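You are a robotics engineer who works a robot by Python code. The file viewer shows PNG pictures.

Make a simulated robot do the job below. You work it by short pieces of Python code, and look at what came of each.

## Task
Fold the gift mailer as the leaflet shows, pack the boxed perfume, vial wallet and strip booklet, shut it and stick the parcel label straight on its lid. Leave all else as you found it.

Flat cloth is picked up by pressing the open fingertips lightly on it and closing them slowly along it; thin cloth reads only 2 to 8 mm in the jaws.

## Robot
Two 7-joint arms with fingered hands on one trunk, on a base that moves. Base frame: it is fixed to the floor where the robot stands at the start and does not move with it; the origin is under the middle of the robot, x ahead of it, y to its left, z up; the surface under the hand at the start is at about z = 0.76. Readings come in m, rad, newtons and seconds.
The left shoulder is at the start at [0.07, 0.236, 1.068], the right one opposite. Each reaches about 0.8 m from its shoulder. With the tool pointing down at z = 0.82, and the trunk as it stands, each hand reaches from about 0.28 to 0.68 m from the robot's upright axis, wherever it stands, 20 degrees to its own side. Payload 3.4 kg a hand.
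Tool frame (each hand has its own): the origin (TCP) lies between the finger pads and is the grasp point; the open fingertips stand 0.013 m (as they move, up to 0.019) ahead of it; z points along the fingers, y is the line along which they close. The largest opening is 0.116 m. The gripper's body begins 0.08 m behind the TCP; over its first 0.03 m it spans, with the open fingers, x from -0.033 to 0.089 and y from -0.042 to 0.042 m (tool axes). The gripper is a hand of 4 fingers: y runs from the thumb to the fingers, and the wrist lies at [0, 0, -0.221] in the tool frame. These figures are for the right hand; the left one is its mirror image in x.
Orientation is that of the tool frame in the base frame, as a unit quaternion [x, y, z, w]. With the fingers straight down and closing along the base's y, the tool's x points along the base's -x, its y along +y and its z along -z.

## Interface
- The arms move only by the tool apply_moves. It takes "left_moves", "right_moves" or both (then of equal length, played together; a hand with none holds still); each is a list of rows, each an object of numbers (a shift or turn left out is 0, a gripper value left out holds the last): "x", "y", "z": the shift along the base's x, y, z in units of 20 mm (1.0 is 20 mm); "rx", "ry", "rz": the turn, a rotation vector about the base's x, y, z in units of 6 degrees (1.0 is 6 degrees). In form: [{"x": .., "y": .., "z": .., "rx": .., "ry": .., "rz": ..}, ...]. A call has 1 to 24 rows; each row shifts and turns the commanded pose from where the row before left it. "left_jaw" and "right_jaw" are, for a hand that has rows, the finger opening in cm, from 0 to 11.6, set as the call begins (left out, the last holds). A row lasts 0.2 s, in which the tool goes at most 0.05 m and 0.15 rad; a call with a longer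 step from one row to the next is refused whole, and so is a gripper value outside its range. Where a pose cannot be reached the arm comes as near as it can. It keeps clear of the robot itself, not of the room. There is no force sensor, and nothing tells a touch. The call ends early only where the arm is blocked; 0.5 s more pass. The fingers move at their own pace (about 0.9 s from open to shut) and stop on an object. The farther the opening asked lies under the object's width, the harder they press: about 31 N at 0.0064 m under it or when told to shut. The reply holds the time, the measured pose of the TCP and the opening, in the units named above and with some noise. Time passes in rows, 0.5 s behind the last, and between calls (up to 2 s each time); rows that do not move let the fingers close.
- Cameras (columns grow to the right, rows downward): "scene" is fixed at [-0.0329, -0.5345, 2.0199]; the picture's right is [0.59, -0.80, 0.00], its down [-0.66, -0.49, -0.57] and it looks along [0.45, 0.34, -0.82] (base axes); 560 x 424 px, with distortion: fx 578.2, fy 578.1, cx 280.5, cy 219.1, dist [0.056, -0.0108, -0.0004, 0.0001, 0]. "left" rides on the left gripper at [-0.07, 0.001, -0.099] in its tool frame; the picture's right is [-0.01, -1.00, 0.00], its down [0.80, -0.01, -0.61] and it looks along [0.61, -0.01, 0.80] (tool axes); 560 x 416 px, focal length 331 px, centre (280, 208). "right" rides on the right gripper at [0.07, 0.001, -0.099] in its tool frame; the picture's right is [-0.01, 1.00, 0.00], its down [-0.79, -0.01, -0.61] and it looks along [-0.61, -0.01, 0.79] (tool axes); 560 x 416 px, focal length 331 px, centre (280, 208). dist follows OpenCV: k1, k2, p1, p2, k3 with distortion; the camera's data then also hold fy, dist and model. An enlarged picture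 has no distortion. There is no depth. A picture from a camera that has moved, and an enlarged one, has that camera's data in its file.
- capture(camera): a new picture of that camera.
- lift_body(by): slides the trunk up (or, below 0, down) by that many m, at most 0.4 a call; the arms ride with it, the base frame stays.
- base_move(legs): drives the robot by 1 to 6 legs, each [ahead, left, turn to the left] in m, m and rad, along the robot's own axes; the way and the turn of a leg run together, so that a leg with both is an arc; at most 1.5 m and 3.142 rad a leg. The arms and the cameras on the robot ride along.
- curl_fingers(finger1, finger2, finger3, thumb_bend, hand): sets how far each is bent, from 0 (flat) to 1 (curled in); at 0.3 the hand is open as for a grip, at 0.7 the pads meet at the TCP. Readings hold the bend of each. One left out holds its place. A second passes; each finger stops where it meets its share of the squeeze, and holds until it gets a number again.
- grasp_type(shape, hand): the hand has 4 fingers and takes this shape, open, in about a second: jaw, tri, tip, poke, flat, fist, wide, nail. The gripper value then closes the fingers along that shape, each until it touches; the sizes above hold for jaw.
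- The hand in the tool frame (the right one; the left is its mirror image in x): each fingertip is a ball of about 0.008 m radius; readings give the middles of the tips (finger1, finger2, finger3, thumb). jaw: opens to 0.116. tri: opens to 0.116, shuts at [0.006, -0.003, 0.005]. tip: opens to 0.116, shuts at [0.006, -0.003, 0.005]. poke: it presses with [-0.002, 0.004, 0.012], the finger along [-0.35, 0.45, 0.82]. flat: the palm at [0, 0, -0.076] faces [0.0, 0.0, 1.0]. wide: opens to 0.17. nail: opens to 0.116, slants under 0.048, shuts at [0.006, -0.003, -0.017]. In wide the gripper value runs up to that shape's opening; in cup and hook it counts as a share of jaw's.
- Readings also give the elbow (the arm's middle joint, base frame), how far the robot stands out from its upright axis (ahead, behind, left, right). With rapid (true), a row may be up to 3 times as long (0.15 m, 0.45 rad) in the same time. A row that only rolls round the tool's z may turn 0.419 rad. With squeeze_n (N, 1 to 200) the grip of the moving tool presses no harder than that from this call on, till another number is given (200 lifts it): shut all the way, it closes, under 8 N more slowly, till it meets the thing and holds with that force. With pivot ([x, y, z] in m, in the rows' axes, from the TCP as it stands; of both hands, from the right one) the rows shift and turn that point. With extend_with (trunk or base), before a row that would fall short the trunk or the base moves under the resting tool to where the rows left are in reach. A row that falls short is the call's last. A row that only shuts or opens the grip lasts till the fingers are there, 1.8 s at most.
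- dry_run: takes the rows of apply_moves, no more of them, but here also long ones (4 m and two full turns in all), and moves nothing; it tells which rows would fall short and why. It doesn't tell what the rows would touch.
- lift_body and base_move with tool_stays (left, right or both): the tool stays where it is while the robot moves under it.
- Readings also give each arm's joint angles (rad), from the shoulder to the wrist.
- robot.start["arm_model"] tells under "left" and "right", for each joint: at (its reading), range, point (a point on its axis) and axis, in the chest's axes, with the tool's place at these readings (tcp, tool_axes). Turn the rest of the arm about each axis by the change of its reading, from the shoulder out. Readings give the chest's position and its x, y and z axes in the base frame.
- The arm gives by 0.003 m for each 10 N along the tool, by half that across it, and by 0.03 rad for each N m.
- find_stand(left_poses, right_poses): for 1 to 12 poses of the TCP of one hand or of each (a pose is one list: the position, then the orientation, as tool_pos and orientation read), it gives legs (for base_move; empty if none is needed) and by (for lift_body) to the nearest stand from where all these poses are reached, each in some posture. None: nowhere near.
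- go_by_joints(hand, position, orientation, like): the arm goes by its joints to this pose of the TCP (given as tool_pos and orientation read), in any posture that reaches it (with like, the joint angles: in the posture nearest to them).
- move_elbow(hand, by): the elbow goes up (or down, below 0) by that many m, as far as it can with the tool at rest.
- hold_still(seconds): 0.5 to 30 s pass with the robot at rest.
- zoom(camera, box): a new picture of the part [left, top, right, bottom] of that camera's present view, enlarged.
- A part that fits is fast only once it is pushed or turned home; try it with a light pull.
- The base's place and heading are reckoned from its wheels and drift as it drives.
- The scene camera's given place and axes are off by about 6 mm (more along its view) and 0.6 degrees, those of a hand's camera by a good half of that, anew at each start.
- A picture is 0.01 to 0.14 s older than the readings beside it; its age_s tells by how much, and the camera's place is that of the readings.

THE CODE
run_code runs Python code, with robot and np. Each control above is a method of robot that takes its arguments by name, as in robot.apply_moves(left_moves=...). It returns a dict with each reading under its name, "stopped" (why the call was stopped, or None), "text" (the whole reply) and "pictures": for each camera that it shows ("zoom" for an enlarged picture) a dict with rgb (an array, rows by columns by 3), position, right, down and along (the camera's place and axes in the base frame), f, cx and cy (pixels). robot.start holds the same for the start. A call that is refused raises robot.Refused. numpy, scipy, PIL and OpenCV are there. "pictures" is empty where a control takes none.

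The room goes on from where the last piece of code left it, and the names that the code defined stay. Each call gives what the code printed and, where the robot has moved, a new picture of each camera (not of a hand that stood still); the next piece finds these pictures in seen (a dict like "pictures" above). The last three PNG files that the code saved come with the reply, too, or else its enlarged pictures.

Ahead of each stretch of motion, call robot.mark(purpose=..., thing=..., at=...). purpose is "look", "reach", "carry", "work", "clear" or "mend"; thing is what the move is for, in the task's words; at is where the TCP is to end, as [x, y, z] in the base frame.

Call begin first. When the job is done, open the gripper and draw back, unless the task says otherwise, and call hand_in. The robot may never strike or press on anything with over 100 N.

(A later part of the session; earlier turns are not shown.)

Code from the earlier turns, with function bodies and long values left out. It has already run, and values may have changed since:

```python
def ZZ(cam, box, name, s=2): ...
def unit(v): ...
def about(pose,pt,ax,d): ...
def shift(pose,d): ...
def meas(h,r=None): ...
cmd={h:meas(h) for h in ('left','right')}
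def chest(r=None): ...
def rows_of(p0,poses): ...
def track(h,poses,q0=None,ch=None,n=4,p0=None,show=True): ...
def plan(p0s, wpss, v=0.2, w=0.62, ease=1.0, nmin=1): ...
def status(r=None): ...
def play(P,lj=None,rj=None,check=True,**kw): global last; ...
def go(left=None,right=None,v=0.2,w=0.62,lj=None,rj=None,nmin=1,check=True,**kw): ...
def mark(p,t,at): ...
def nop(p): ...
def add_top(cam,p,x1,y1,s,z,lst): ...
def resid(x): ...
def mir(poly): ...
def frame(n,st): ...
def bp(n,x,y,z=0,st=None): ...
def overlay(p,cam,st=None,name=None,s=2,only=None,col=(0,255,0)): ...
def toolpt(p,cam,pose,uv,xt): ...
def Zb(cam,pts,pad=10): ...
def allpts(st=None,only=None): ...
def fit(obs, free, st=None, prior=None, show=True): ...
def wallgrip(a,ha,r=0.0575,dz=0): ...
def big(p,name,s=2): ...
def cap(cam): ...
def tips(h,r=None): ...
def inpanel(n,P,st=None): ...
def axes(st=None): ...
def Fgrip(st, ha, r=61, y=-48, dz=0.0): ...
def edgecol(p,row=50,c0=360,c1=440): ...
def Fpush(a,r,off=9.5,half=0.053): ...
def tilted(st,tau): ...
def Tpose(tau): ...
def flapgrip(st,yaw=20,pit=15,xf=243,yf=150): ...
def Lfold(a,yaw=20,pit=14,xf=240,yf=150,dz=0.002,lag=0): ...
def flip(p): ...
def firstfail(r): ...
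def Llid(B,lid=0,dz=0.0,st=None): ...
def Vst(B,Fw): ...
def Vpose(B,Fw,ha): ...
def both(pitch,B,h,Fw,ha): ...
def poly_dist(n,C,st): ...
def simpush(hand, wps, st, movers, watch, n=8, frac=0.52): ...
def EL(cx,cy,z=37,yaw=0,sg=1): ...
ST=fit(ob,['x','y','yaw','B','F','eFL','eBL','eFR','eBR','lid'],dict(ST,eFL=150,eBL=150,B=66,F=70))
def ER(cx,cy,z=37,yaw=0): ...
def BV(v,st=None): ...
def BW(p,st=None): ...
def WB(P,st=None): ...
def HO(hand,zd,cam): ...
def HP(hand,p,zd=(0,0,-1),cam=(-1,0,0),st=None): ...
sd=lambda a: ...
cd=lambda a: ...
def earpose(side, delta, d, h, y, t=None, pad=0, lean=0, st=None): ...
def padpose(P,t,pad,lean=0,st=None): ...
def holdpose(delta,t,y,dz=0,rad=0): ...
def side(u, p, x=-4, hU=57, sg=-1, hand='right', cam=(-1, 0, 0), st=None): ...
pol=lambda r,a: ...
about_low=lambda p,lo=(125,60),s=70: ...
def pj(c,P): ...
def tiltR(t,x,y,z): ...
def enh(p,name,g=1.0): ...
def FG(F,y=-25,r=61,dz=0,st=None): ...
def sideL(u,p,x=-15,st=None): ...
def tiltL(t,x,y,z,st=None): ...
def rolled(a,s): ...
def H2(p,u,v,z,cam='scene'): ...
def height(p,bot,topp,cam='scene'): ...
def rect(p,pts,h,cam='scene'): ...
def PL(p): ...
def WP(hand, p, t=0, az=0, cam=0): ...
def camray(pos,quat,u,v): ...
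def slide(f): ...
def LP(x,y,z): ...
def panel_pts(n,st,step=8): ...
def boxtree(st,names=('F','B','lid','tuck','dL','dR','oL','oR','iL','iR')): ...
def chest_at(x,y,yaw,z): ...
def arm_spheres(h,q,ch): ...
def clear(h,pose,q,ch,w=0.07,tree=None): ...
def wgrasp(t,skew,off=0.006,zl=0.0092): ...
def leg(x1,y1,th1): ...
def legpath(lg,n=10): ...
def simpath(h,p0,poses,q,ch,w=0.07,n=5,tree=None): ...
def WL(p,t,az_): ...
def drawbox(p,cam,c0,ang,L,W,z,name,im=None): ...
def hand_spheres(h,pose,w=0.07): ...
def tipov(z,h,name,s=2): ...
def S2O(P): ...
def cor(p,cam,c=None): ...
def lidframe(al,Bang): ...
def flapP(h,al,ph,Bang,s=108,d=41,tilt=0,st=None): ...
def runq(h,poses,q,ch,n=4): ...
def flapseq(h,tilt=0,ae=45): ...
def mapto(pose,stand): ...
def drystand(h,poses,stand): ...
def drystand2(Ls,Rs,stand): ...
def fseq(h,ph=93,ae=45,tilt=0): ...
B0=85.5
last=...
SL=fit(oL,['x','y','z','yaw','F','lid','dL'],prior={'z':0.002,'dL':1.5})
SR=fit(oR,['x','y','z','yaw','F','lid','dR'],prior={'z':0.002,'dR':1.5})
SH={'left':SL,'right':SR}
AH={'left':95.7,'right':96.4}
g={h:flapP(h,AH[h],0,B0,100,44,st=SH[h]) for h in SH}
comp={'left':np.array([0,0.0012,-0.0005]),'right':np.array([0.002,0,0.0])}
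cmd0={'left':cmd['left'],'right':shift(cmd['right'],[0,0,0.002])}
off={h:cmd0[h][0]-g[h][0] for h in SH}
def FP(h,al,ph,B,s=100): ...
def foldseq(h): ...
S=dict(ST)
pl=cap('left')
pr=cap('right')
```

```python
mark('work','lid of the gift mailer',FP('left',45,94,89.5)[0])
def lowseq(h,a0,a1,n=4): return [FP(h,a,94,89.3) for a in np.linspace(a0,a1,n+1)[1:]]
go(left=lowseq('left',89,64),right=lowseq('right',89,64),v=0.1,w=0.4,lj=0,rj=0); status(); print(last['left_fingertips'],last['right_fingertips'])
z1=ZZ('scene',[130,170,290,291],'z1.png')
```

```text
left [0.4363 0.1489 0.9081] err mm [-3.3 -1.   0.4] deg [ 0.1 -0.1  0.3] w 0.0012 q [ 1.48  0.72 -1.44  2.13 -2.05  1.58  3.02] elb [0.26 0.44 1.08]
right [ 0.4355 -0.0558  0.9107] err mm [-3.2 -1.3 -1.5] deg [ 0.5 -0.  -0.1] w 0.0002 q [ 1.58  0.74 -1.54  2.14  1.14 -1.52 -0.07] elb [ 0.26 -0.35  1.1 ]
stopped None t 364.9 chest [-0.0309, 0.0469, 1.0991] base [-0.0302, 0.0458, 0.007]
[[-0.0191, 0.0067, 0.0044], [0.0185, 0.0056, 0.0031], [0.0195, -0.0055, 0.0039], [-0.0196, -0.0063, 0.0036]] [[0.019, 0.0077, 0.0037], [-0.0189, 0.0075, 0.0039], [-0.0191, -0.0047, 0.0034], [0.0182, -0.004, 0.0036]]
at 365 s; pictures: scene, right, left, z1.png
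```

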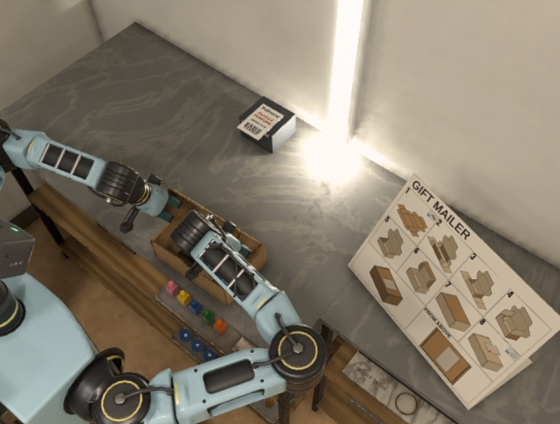

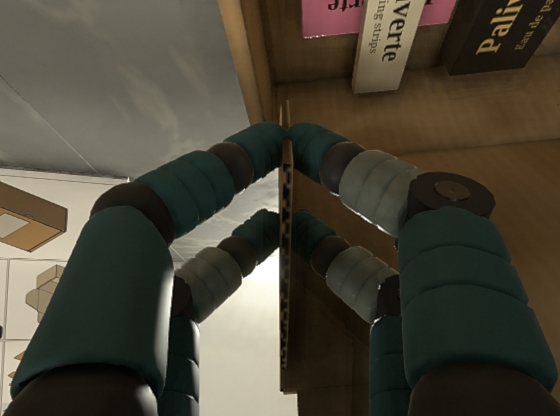

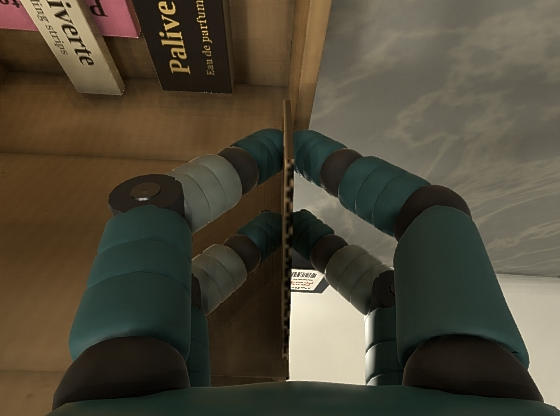

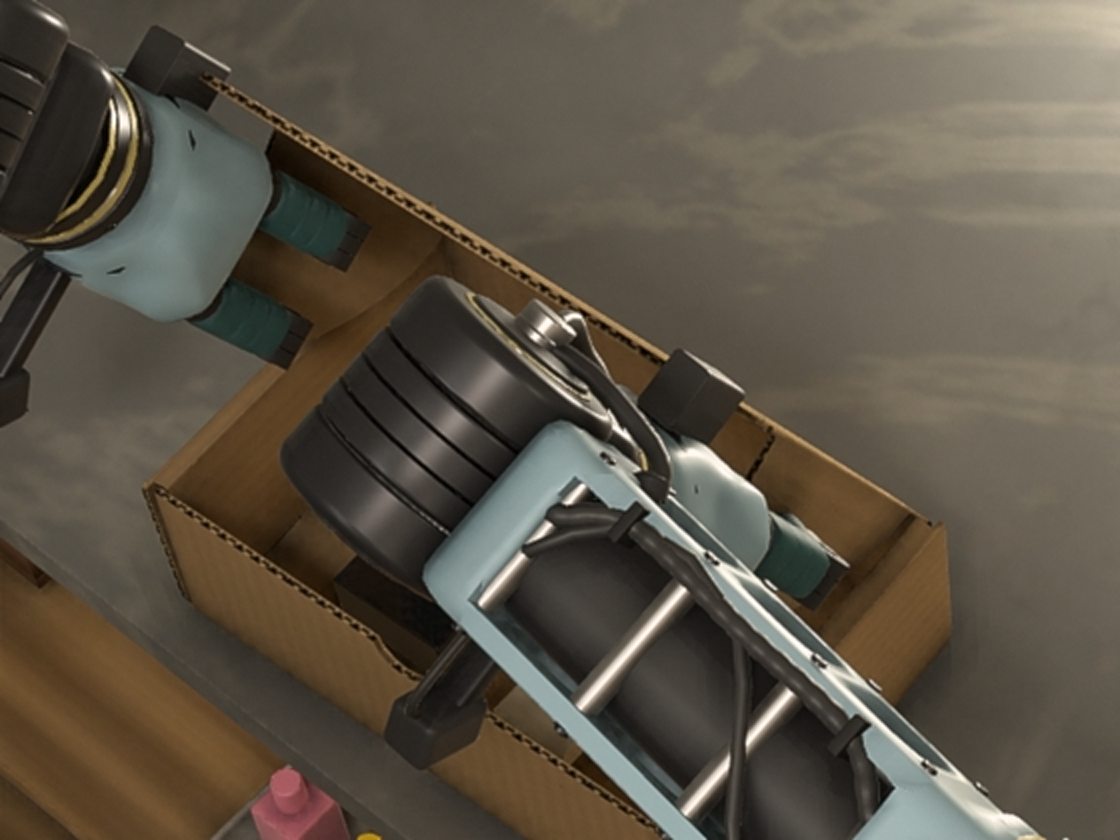

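```python
Lw=[FP('left',a,p,89.3) for a,p in zip(np.linspace(64,44,5)[1:],(93.5,93,92.5,92))]
Rw=[FP('right',a,p,89.3) for a,p in zip(np.linspace(64,44,5)[1:],(93.5,93,92.5,92))]
go(left=Lw,right=Rw,v=0.08,w=0.3,lj=0,rj=0); status(); print(last['left_fingertips'],last['right_fingertips'])
z1=ZZ('scene',[130,190,290,311],'z1.png')
```

```text
left [0.4188 0.1497 0.8771] err mm [-1.6 -1.9  2.2] deg [-0.  -0.3 -0. ] w 0.0012 q [ 1.    0.75 -1.32  2.4  -2.79  1.67  3.02] elb [0.22 0.45 0.99]
right [ 0.4169 -0.0552  0.879 ] err mm [-2.6  0.7 -0.4] deg [ 0.5 -0.1 -0.1] w 0.0002 q [ 1.49  0.77 -1.76  2.4   0.55 -1.56  0.19] elb [ 0.26 -0.36  1.08]
stopped None t 367.0 chest [-0.0311, 0.0474, 1.0973] base [-0.0302, 0.0458, 0.007]
[[-0.0191, 0.0067, 0.0044], [0.0185, 0.0056, 0.0031], [0.0195, -0.0055, 0.0039], [-0.0196, -0.0063, 0.0036]] [[0.019, 0.0077, 0.0037], [-0.0188, 0.0069, 0.0025], [-0.0191, -0.0047, 0.0034], [0.0182, -0.004, 0.0036]]
at 367 s; pictures: scene, right, left, z1.png
```

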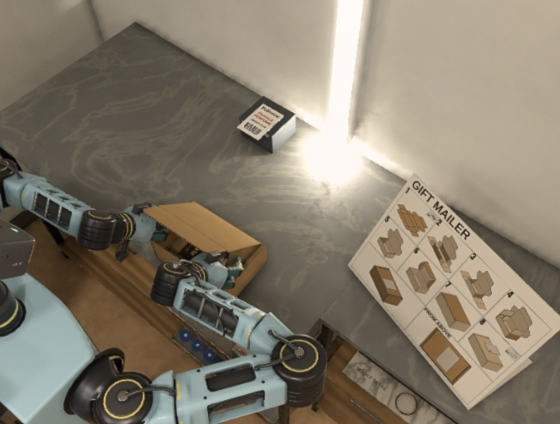

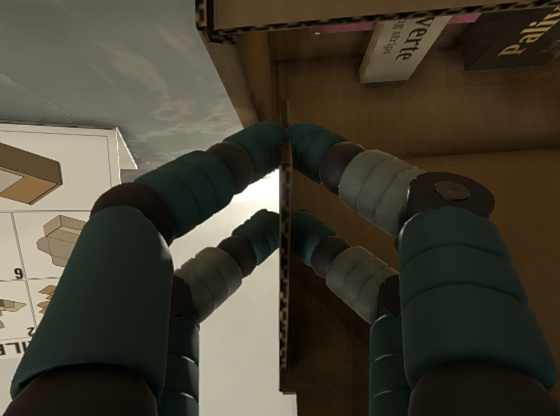

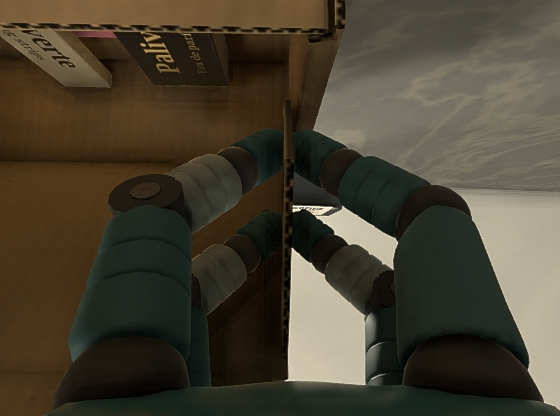

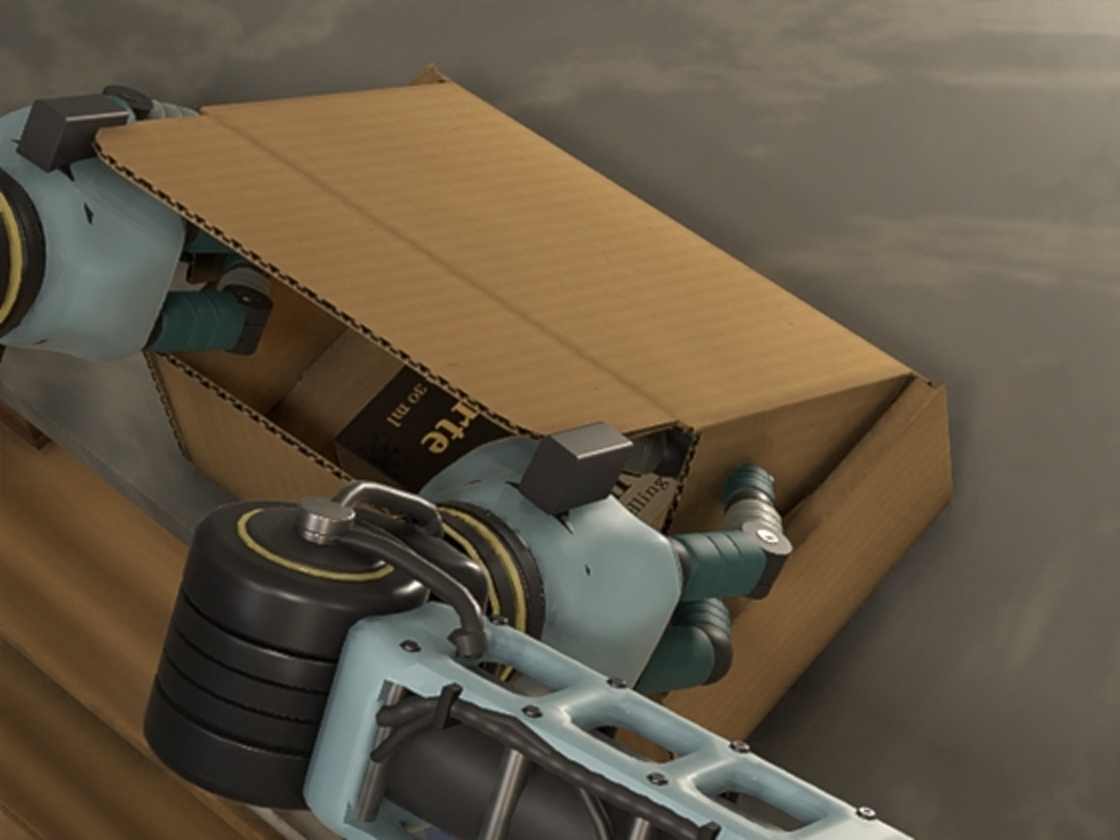

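```python
mark('clear','dust flaps of the gift mailer',FP('left',44,90,89.3,150)[0])
play({h:[cmd[h]]*3 for h in SH},lj=3.2,rj=3.2); status(); print(last['left_fingertips'],last['right_fingertips'])
z2=ZZ('scene',[130,190,290,311],'z2.png')
```

```text
left [0.4193 0.1493 0.8744] err mm [-1.1 -2.3 -0.5] deg [-0.  -0.2 -0. ] w 0.0347 q [ 0.99  0.75 -1.32  2.39 -2.79  1.67  3.01] elb [0.22 0.45 0.98]
right [ 0.4174 -0.0556  0.8769] err mm [-2.1  0.3 -2.5] deg [ 0.3 -0.  -0.2] w 0.0309 q [ 1.49  0.77 -1.76  2.4   0.55 -1.55  0.19] elb [ 0.26 -0.36  1.08]
stopped None t 369.5 chest [-0.0307, 0.0477, 1.0973] base [-0.0302, 0.0458, 0.007]
[[-0.0195, 0.0236, 0.0047], [0.0187, 0.0244, 0.0038], [0.019, -0.0243, 0.0043], [-0.0202, -0.0256, 0.0048]] [[0.0195, 0.0239, 0.0035], [-0.019, 0.0247, 0.005], [-0.0193, -0.0243, 0.0055], [0.0191, -0.0242, 0.0048]]
at 369 s; pictures: scene, right, left, z2.png
```

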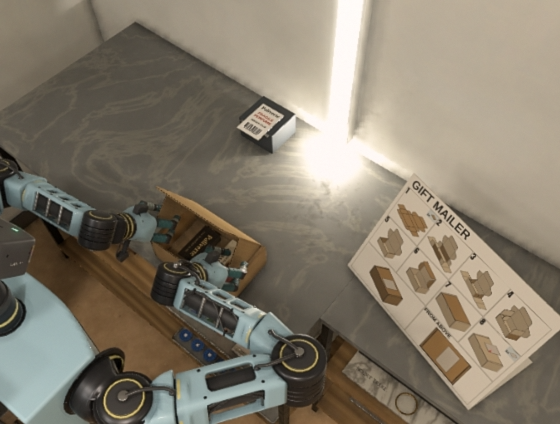

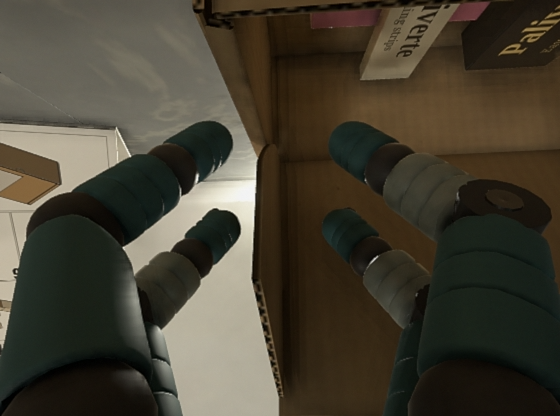

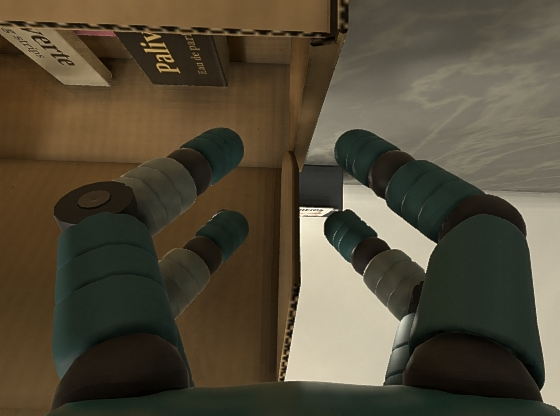

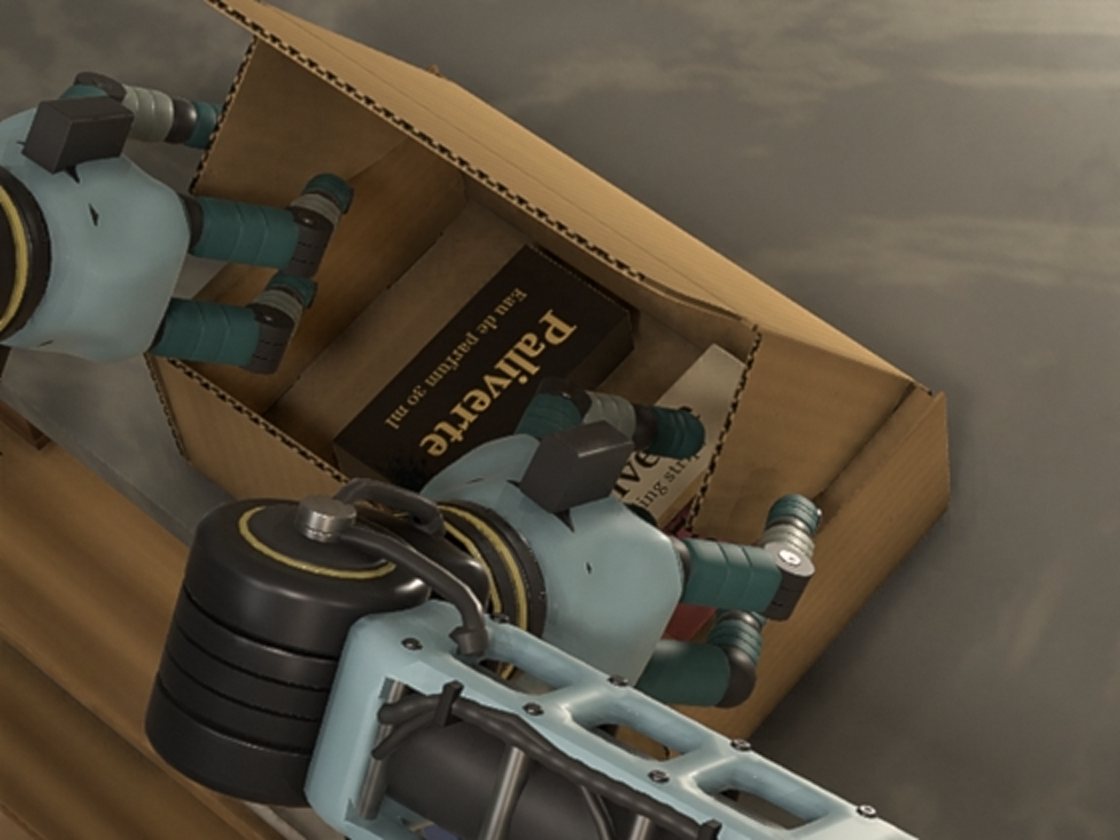

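```python
z3=ZZ('scene',[140,175,280,281],'z3.png')
zl=ZZ('left',[200,110,400,410],'zl.png'); zr=ZZ('right',[170,110,370,410],'zr.png')
```

```text
at 369 s; pictures: z3.png, zl.png, zr.png
```

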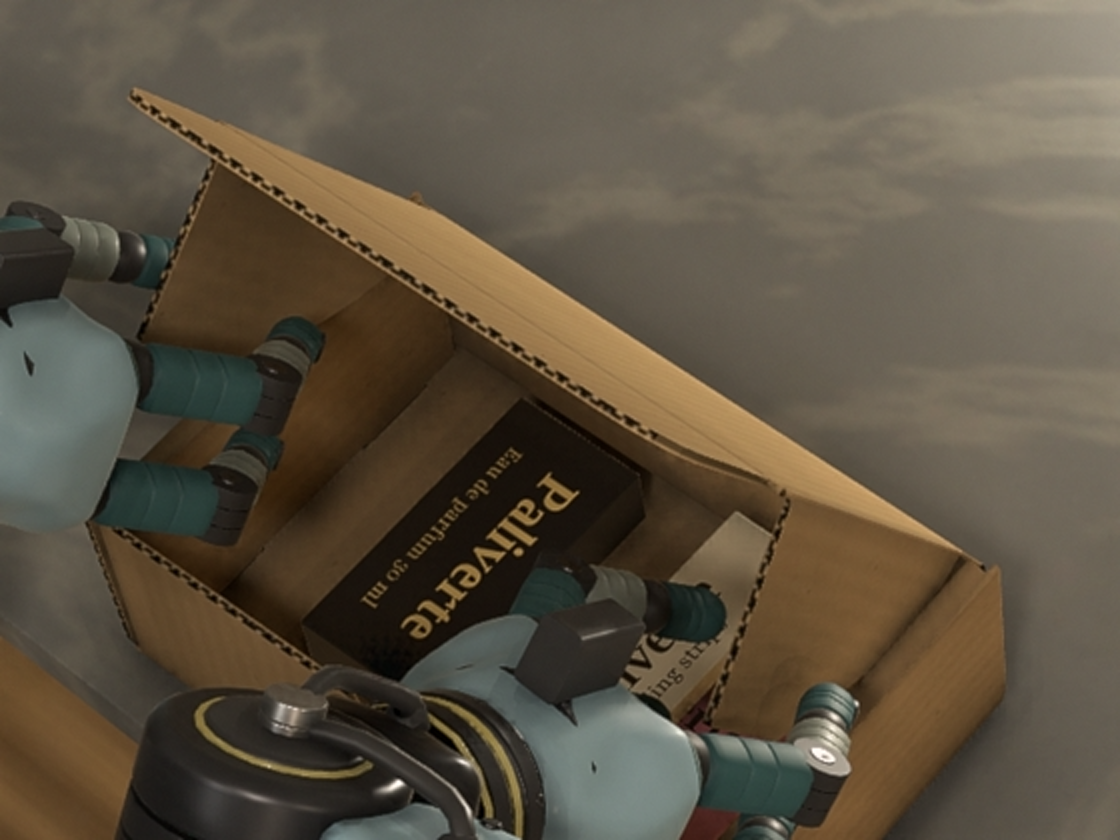

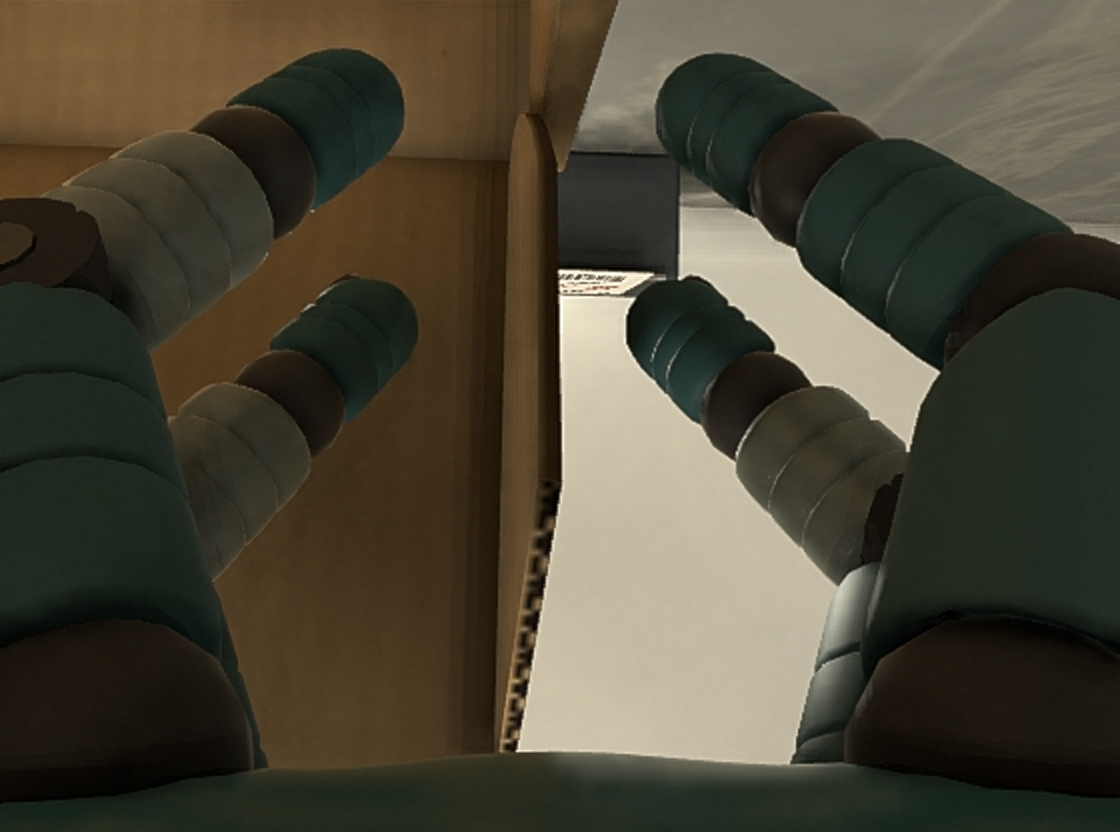

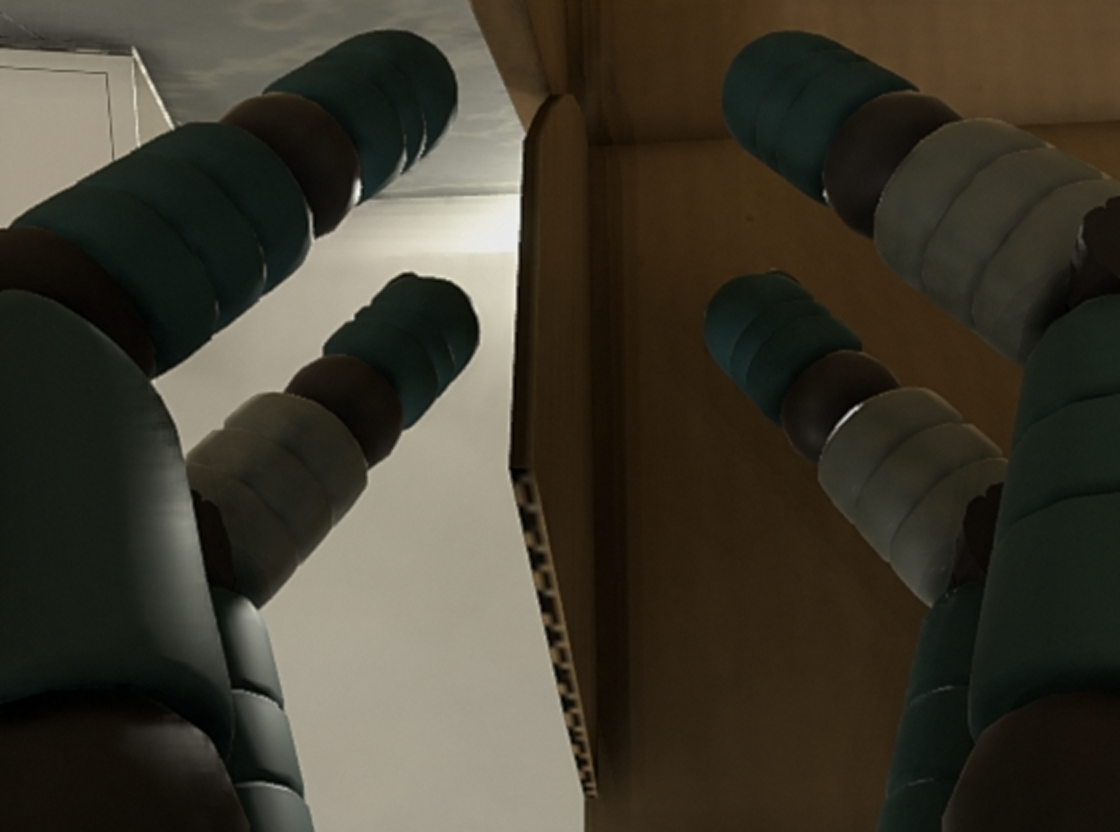

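```python
S=dict(ST); S.update(x=0.442,y=0.047,yaw=-0.5,B=89,lid=32,dL=88,dR=88,tuck=0)
oS=(z3,'scene',2,[(200,147,'tuck',373.4,79,373.4,-79),(600,402,'tuck',373.4,79,373.4,-79),(785,494,'dR',293.5,-105.4),(712,724,'dR',269,-174.9),(140,338,'dL',269,174.9),(207,172,'dL',293.5,105.4,269,174.9),(1003,695,'oR',75,-115.5),(997,570,'oR',76,-195.5),(133,640,'oL',-75,115.5),(88,522,'oL',-76,195.5),(960,551,'lid',154.1,-105.4),(417,195,'oL',76,195.5)])
oLc=(zl,'left',2,[(549,483,'dL',269,174.9),(510,745,'dL',293.5,105.4,269,174.9)])
oRc=(zr,'right',2,[(521,468,'dR',269,-174.9),(590,795,'dR',293.5,-105.4)])
S1=fit([oS],['x','y','yaw','B','lid','dL','dR','tuck'],S,prior={'B':2})
S2=fit([oS,oLc,oRc],['x','y','yaw','B','lid','dL','dR','tuck'],S,prior={'B':2})
print('alpha',180-S1['B']-S1['lid'],180-S2['B']-S2['lid'])
overlay(z3,'scene',S2,'o1.png',only=['base','F','B','lid','tuck','dL','dR','sR','sL']);
```

```text
{'x': (0.4432, 0.0008), 'y': (0.044, 0.0008), 'yaw': (0.6, 0.3), 'B': (90.6, 1.1), 'lid': (29.5, 1.7), 'dL': (86.7, 1.5), 'dR': (86.3, 1.4), 'tuck': (0.1, 1.8)}
res mm [0.7 0.7 2.5 0.7 0.4 0.9 2.4 1.4 2.7 2.6 0.7 1. ]
{'x': (0.4432, 0.0008), 'y': (0.0435, 0.0007), 'yaw': (0.7, 0.3), 'B': (90.6, 0.9), 'lid': (29.5, 1.1), 'dL': (87.4, 1.2), 'dR': (86.7, 1.0), 'tuck': (0.1, 1.3)}
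res mm [0.6 0.6 3.1 0.6 1.2 1.4 2.1 1.2 3.2 2.  1.1 0.7 1.2 1.2 0.4 1.4]
alpha 59.89658508998421 59.883685726393956
at 369 s; pictures: o1.png
```

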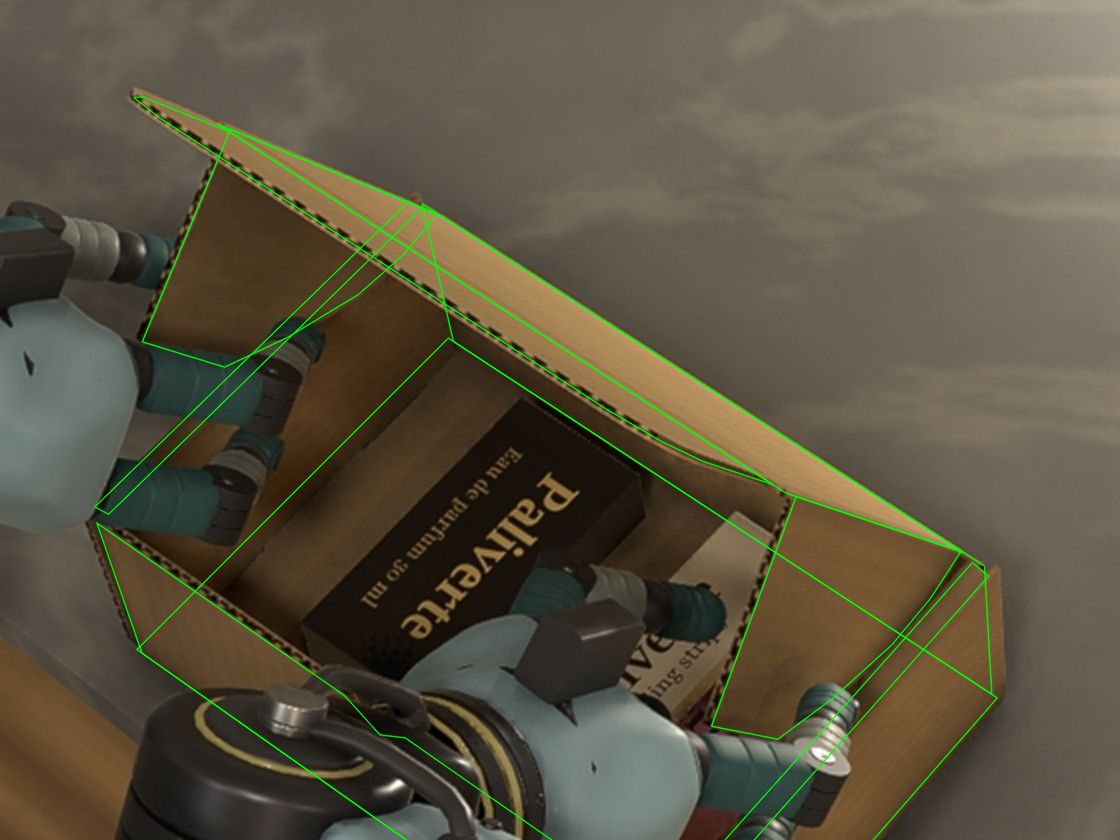

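```python
ST.update(x=0.4432,y=0.0437,yaw=0.5,B=90.3,lid=29.8,dL=87.5,dR=87,tuck=0,F=91)
def state(al,be,base=None):
    s=dict(base or ST); s.update(lid=180-s['B']-al,tuck=be)
    if al<55: s.update(dL=89,dR=89)
    return s
def dirv(a): return np.array([cd(a),0,sd(a)])
def tuckframe(al,be,st=None):
    st=st or ST; H,u,n=lidframe(al,st['B']); T=H+146.5*u; return T,dirv(180-al+be),dirv(90-al+be)
def sideLp(al,be,y=89,r=45,st=None,o=0):
    T,t,no=tuckframe(al,be,st); return HP('left',T+r*t+o*no+np.array([0,y,0]),(0,-1,0),-t,st)
def pushR(al,be,r,ax,y=12,gap=9,st=None):
    T,t,no=tuckframe(al,be,st); C=T+r*t+gap*no
    return HP('right',C+66*dirv(ax-90)+5*dirv(ax)+np.array([0,y,0]),-dirv(ax),(0,-1,0),st)
def braceL(dx=0,dz=0,sl=50,y=35,st=None):
    zd=unit(np.array([-0.10,-cd(sl),-sd(sl)])); R=HO('left',zd,(1,0,0))
    tip=np.array([75+1.5+8.5+dx,y,62+dz]); return HP('left',tip-R@np.array([19,0,5.]),zd,(1,0,0),st)
BOX=boxtree(ST,('F','B','lid','tuck','dL','dR','oL','oR','iL','iR','sL','sR'))
def hand_spheres(h,pose,w=0.07):
    P,R=pose; s=1 if h=='right' else -1; out=[]
    k=min(0.043+0.14*w,0.052)
    for a in (-0.019,0.019):
        for b in (-1,1):
            t=w/2+0.008
            for (y,z,r) in ((t,0.005,0.008),(t+(k-t)*0.33,-0.009,0.008),(t+(k-t)*0.66,-0.023,0.009),(k,-0.038,0.0105),((k+0.03)/2,-0.058,0.011)): out.append((a,b*y,z,r))
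            out+= [(a*0.8,b*0.024,-0.092,0.018),(a*0.8,b*0.024,-0.11,0.018)]
    out+=[(s*0.074,0,-0.102,0.017),(s*0.05,0,-0.125,0.012),(0,0,-0.145,0.04),(0,0,-0.175,0.045)]
    out=np.array(out); return P+out[:,:3]@R.T,out[:,3]
def outpose(h):
    p=cmd[h]; p=about(p,p[0],BV([0,1,0]),14); return shift(p,BV([-0.042,0,0.006]))
L1=outpose('left'); R1=outpose('right'); print(WB(L1[0]),L1[1][:,2],WB(R1[0]))
Lw=[L1,HP('left',[-68,175,150],(0.35,-0.15,-0.92),(-0.6,0.8,0)),HP('left',[-50,180,195],(0.05,-0.6,-0.8),(0.35,0.75,-0.55)),sideLp(60,0,135)]
Rw=[R1,HP('right',[-68,-165,150],(0.35,0.05,-0.93),(-0.9,-0.4,0)),HP('right',[-45,-185,200],(0.15,0,-1),(-0.5,-0.85,0)),HP('right',[-17,-185,235],(0.08,0,-1),(0,-1,0))]
qL=simpath('left',cmd['left'],Lw,np.array(last['left_joint angles']),chest(),0.032)
qR=simpath('right',cmd['right'],Rw,np.array(last['right_joint angles']),chest(),0.032)
qL=track('left',[sideLp(60,0),sideLp(50,30),sideLp(42,60),sideLp(42,60,135),braceL(25,60,35,100),braceL()],qL,p0=Lw[-1])
qR=track('right',[pushR(42,60,48,95,gap=35),pushR(42,60,48,95),pushR(40,111,43,110),pushR(24,105,42,114)],qR,p0=Rw[-1])
```

```text
[-63.8821 108.1314 120.4283] [ 0.5299 -0.0092 -0.848 ] [-66.5991 -99.3942 124.8716]
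[0.378 0.151 0.881] err 0.000 [ 1.01  0.72 -1.18  2.41 -2.43  1.8   3.  ] {'leaf': 0.434, 'box': 0.015, 'wall': 0.542, 'table': 0.092} [0.23 0.45 0.99]
[0.374 0.218 0.91 ] err 0.000 [ 1.11  1.12 -1.03  2.4  -1.9   1.53  1.81] {'leaf': 0.462, 'box': 0.008, 'wall': 0.562, 'table': 0.105} [0.17 0.52 1.05]
[0.392 0.223 0.956] err 0.000 [ 1.03  1.21 -0.84  2.03 -1.22  1.35  0.42] {'leaf': 0.527, 'box': 0.046, 'wall': 0.529, 'table': 0.136} [0.14 0.53 1.05]
[0.421 0.179 1.005] err 0.000 [ 0.56  1.03 -0.59  1.76 -0.49  1.11 -0.39] {'leaf': 0.504, 'box': 0.029, 'wall': 0.498, 'table': 0.165} [0.14 0.51 0.98]
[ 0.377 -0.056  0.885] err 0.000 [ 1.53  0.78 -1.63  2.41  0.93 -1.59  0.12] {'leaf': 0.286, 'box': 0.008, 'wall': 0.543, 'table': 0.096} [ 0.25 -0.36  1.09]
[ 0.377 -0.122  0.91 ] err 0.000 [ 1.62  1.09 -1.55  2.38  1.31 -1.45 -0.7 ] {'leaf': 0.291, 'box': 0.003, 'wall': 0.568, 'table': 0.109} [ 0.19 -0.42  1.11]
[ 0.4   -0.142  0.96 ] err 0.000 [ 1.73  0.98 -1.48  2.08  1.63 -1.66 -1.52] {'leaf': 0.291, 'box': 0.029, 'wall': 0.525, 'table': 0.14} [ 0.21 -0.4   1.13]
[ 0.428 -0.141  0.995] err 0.000 [ 1.77  0.86 -1.44  1.85  1.71 -1.76 -2.14] {'leaf': 0.283, 'box': 0.059, 'wall': 0.497, 'table': 0.191} [ 0.23 -0.38  1.14]
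[0.4213 0.1325 1.0054] q [ 0.62  0.95 -0.66  1.81 -0.58  0.99 -0.33] err 0.000 elbow [0.15 0.5  0.97]
[0.3806 0.1322 0.9672] q [ 0.31  0.95 -0.47  1.94 -0.67  0.99 -1.07] err 0.000 elbow [0.11 0.5  0.94]
[0.3653 0.132  0.9237] q [ 0.13  0.83 -0.36  1.92 -0.8   1.07 -1.76] err 0.000 elbow [0.09 0.48 0.91]
[0.3649 0.178  0.9237] q [ 0.06  0.9  -0.25  1.87 -0.71  1.18 -1.82] err 0.000 elbow [0.07 0.49 0.92]
[0.5717 0.1474 0.8843] q [ 1.19  0.33 -0.83  0.65 -1.3   1.56 -1.44] err 0.000 elbow [0.29 0.35 1.02]
[0.5473 0.0816 0.8249] q [ 1.13  0.28 -1.    0.88 -1.49  1.4  -1.18] err 0.000 elbow [0.29 0.34 1.  ]
[0.4177 0.0555 0.9668] q [ 1.75  0.27 -1.5   1.59  1.66 -1.67 -1.81] err 0.000 elbow [ 0.3  -0.23  1.15]
[0.4257 0.0555 0.9421] q [ 1.71  0.26 -1.53  1.58  1.62 -1.63 -1.83] err 0.000 elbow [ 0.31 -0.23  1.14]
[0.4433 0.0557 0.9233] q [ 1.72  0.31 -1.62  1.76  1.36 -1.5  -1.68] err 0.000 elbow [ 0.3  -0.24  1.14]
[0.4266 0.0556 0.8905] q [ 1.68  0.32 -1.69  1.89  1.22 -1.46 -1.54] err 0.000 elbow [ 0.3  -0.25  1.12]
at 369 s; pictures: none, as the robot has not moved
```

```python
Lw=[HP('left',[-77,106,118],(0.5,0,-0.866),(-1,0.06,0)),HP('left',[-78,168,135],(0.4,-0.1,-0.91),(-0.75,0.65,0)),HP('left',[-55,185,195],(0.05,-0.6,-0.8),(0.35,0.75,-0.55)),sideLp(60,0,135)]
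Rw=[HP('right',[-77,-101,118],(0.5,0,-0.866),(-1,-0.03,0)),HP('right',[-78,-165,135],(0.42,0.03,-0.9),(-0.95,-0.3,0)),HP('right',[-50,-185,195],(0.2,0,-1),(-0.55,-0.83,0)),HP('right',[-20,-185,235],(0.08,0,-1),(0,-1,0))]
qL=simpath('left',cmd['left'],Lw,np.array(last['left_joint angles']),chest(),0.034,8)
qR=simpath('right',cmd['right'],Rw,np.array(last['right_joint angles']),chest(),0.034,8)
P=plan(cmd,{'left':Lw,'right':Rw},v=[0.08,0.14,0.18,0.16],w=0.66); print(len(P['left']))
print(robot.dry_run(right_moves=rows_of(cmd['right'],P['right'][:24]),left_moves=rows_of(cmd['left'],P['left'][:24]))['text'][:400])
```

```text
[0.365 0.149 0.878] err 0.000 [ 1.03  0.71 -1.2   2.42 -2.4   1.84  2.95] {'leaf': 0.432, 'box': 0.015, 'wall': 0.541, 'table': 0.091} [0.23 0.44 0.99]
[0.364 0.211 0.896] err 0.000 [ 1.08  1.08 -1.08  2.47 -2.04  1.56  2.11] {'leaf': 0.46, 'box': 0.022, 'wall': 0.578, 'table': 0.098} [0.17 0.51 1.04]
[0.387 0.228 0.956] err 0.000 [ 1.05  1.25 -0.87  2.05 -1.19  1.33  0.4 ] {'leaf': 0.517, 'box': 0.041, 'wall': 0.534, 'table': 0.119} [0.14 0.54 1.06]
[0.421 0.179 1.005] err 0.000 [ 0.61  1.07 -0.67  1.76 -0.44  1.09 -0.43] {'leaf': 0.504, 'box': 0.03, 'wall': 0.498, 'table': 0.165} [0.14 0.52 0.99]
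[ 0.367 -0.058  0.878] err 0.000 [ 1.53  0.8  -1.65  2.43  0.95 -1.56  0.04] {'leaf': 0.284, 'box': 0.009, 'wall': 0.541, 'table': 0.095} [ 0.25 -0.36  1.09]
[ 0.367 -0.122  0.896] err 0.000 [ 1.61  1.11 -1.61  2.48  1.15 -1.44 -0.51] {'leaf': 0.293, 'box': 0.017, 'wall': 0.579, 'table': 0.099} [ 0.18 -0.42  1.1 ]
[ 0.395 -0.142  0.956] err 0.000 [ 1.75  1.02 -1.51  2.15  1.59 -1.61 -1.44] {'leaf': 0.292, 'box': 0.028, 'wall': 0.533, 'table': 0.121} [ 0.2  -0.41  1.13]
[ 0.425 -0.141  0.995] err 0.000 [ 1.79  0.87 -1.47  1.86  1.72 -1.75 -2.14] {'leaf': 0.284, 'box': 0.057, 'wall': 0.5, 'table': 0.183} [ 0.23 -0.38  1.14]
26
every row is in reach
left fingertips at the last pose, as now bent (base frame): [[0.401, 0.189, 0.967], [0.383, 0.182, 1.0], [0.425, 0.179, 1.023], [0.444, 0.185, 0.99]]
right fingertips at the last pose, as now bent (base frame): [[0.392, -0.157, 0.98], [0.396, -0.12, 0.98], [0.443, -0.125, 0.985], [0.439, -0.163, 0.984]]
at 369 s; pictures: scene
```

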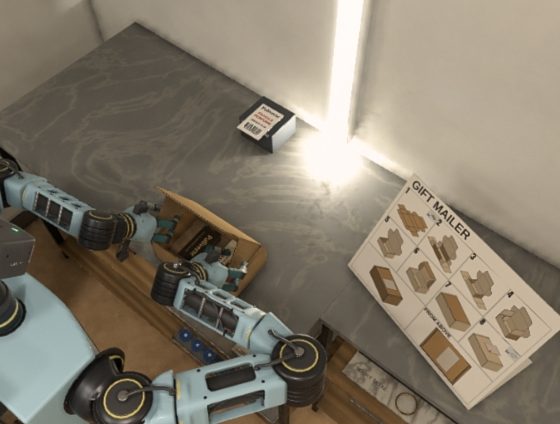

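```python
mark('reach','tuck of the gift mailer',sideLp(60,0)[0])
k=10
ok=play({h:P[h][:k] for h in P},lj=4.0,rj=4.0); print(last['left_width'],last['right_width'])
if ok: play({h:P[h][k:] for h in P},lj=4.0,rj=11.6)
status()
pl=cap('left'); overlay(pl,'left',ST,'pl.png',only=['base','F','B','lid','tuck','dL','dR'])
pr=cap('right'); overlay(pr,'right',ST,'pr.png',only=['base','F','B','lid','tuck','dL','dR'])
```

```text
0.0414 0.0391
left [0.4211 0.1756 1.0049] err mm [ 0.2 -2.9 -0.5] deg [-0.2  0.1  0.2] w 0.0414 q [ 0.63  1.1  -0.71  1.78 -0.4   1.06 -0.46] elb [0.14 0.52 1.  ]
right [ 0.4219 -0.1412  0.9941] err mm [-2.9  0.3 -1.4] deg [ 0.4  0.4 -0.4] w 0.1151 q [ 1.79  0.89 -1.47  1.88  1.73 -1.74 -2.13] elb [ 0.23 -0.38  1.15]
stopped None t 376.5 chest [-0.0309, 0.0474, 1.0999] base [-0.0302, 0.0458, 0.007]
at 376 s; pictures: scene, right, left, pl.png, pr.png
```

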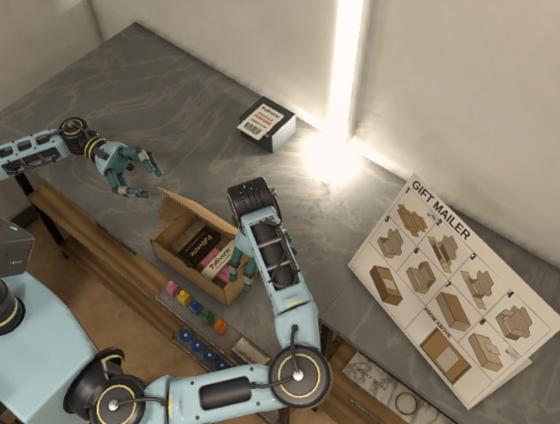

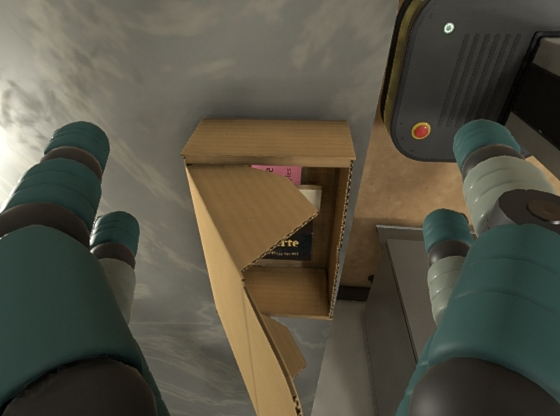

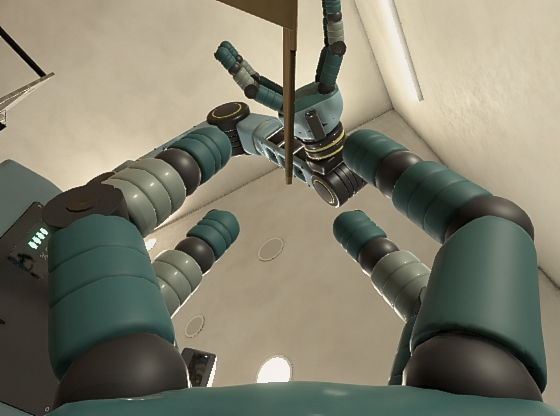

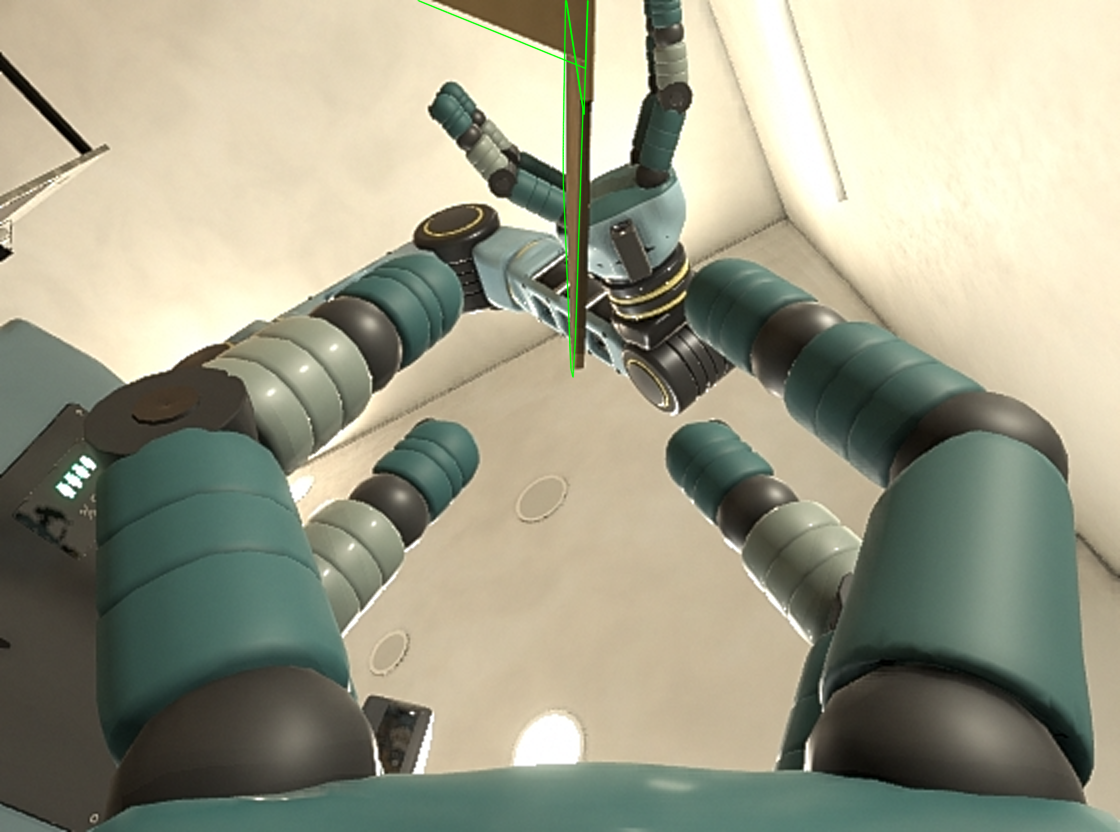

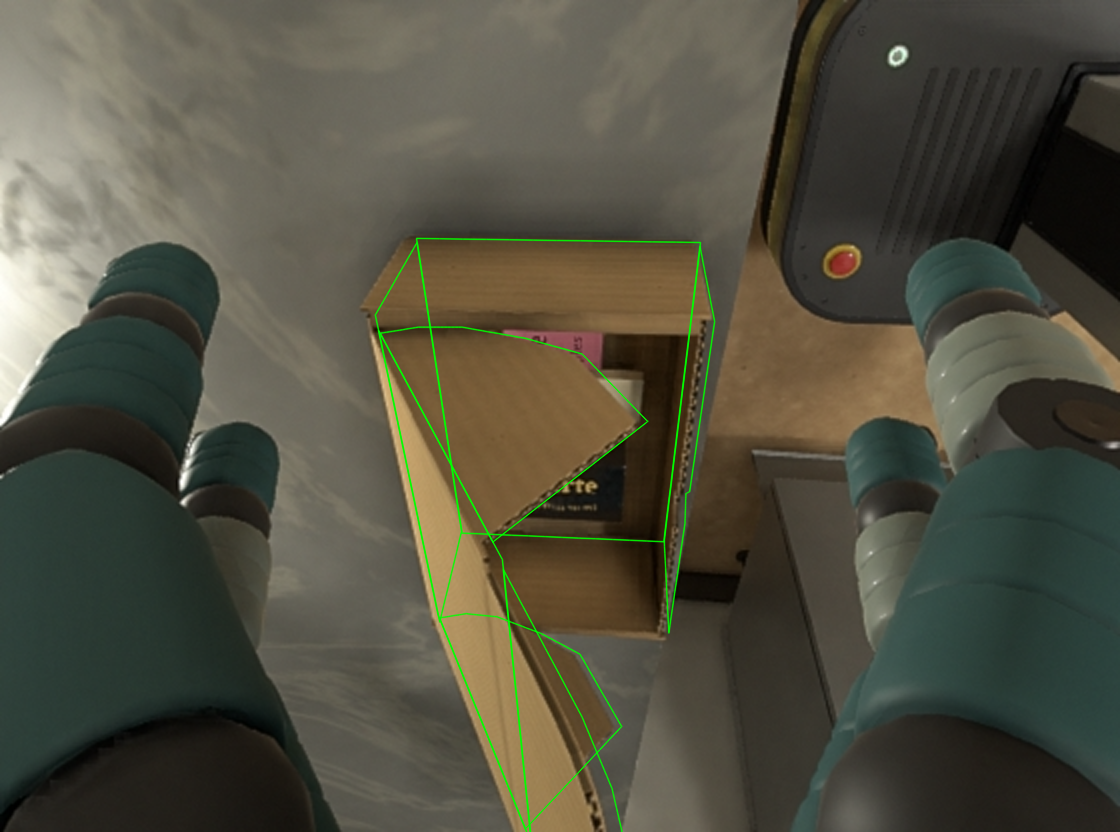

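```python
gT=shift(sideLp(60,0,91.5,44,o=0.7),[0,0,0])
go(left=[gT],v=0.07,lj=2.0); print(WB(meas('left')[0]).round(1),WB(sideLp(60,0,89,44)[0]).round(1),last['left_width'])
pl=cap('left'); overlay(pl,'left',ST,'pl.png',only=['lid','tuck','dL'])
zr=ZZ('right',[160,105,400,283],'zr.png')
z3=ZZ('scene',[110,150,230,241],'z3.png')
```

```text
[-20.5  89.8 245. ] [-20.7  89.  244.1] 0.0201
at 378 s; pictures: scene, left, pl.png, zr.png, z3.png
```

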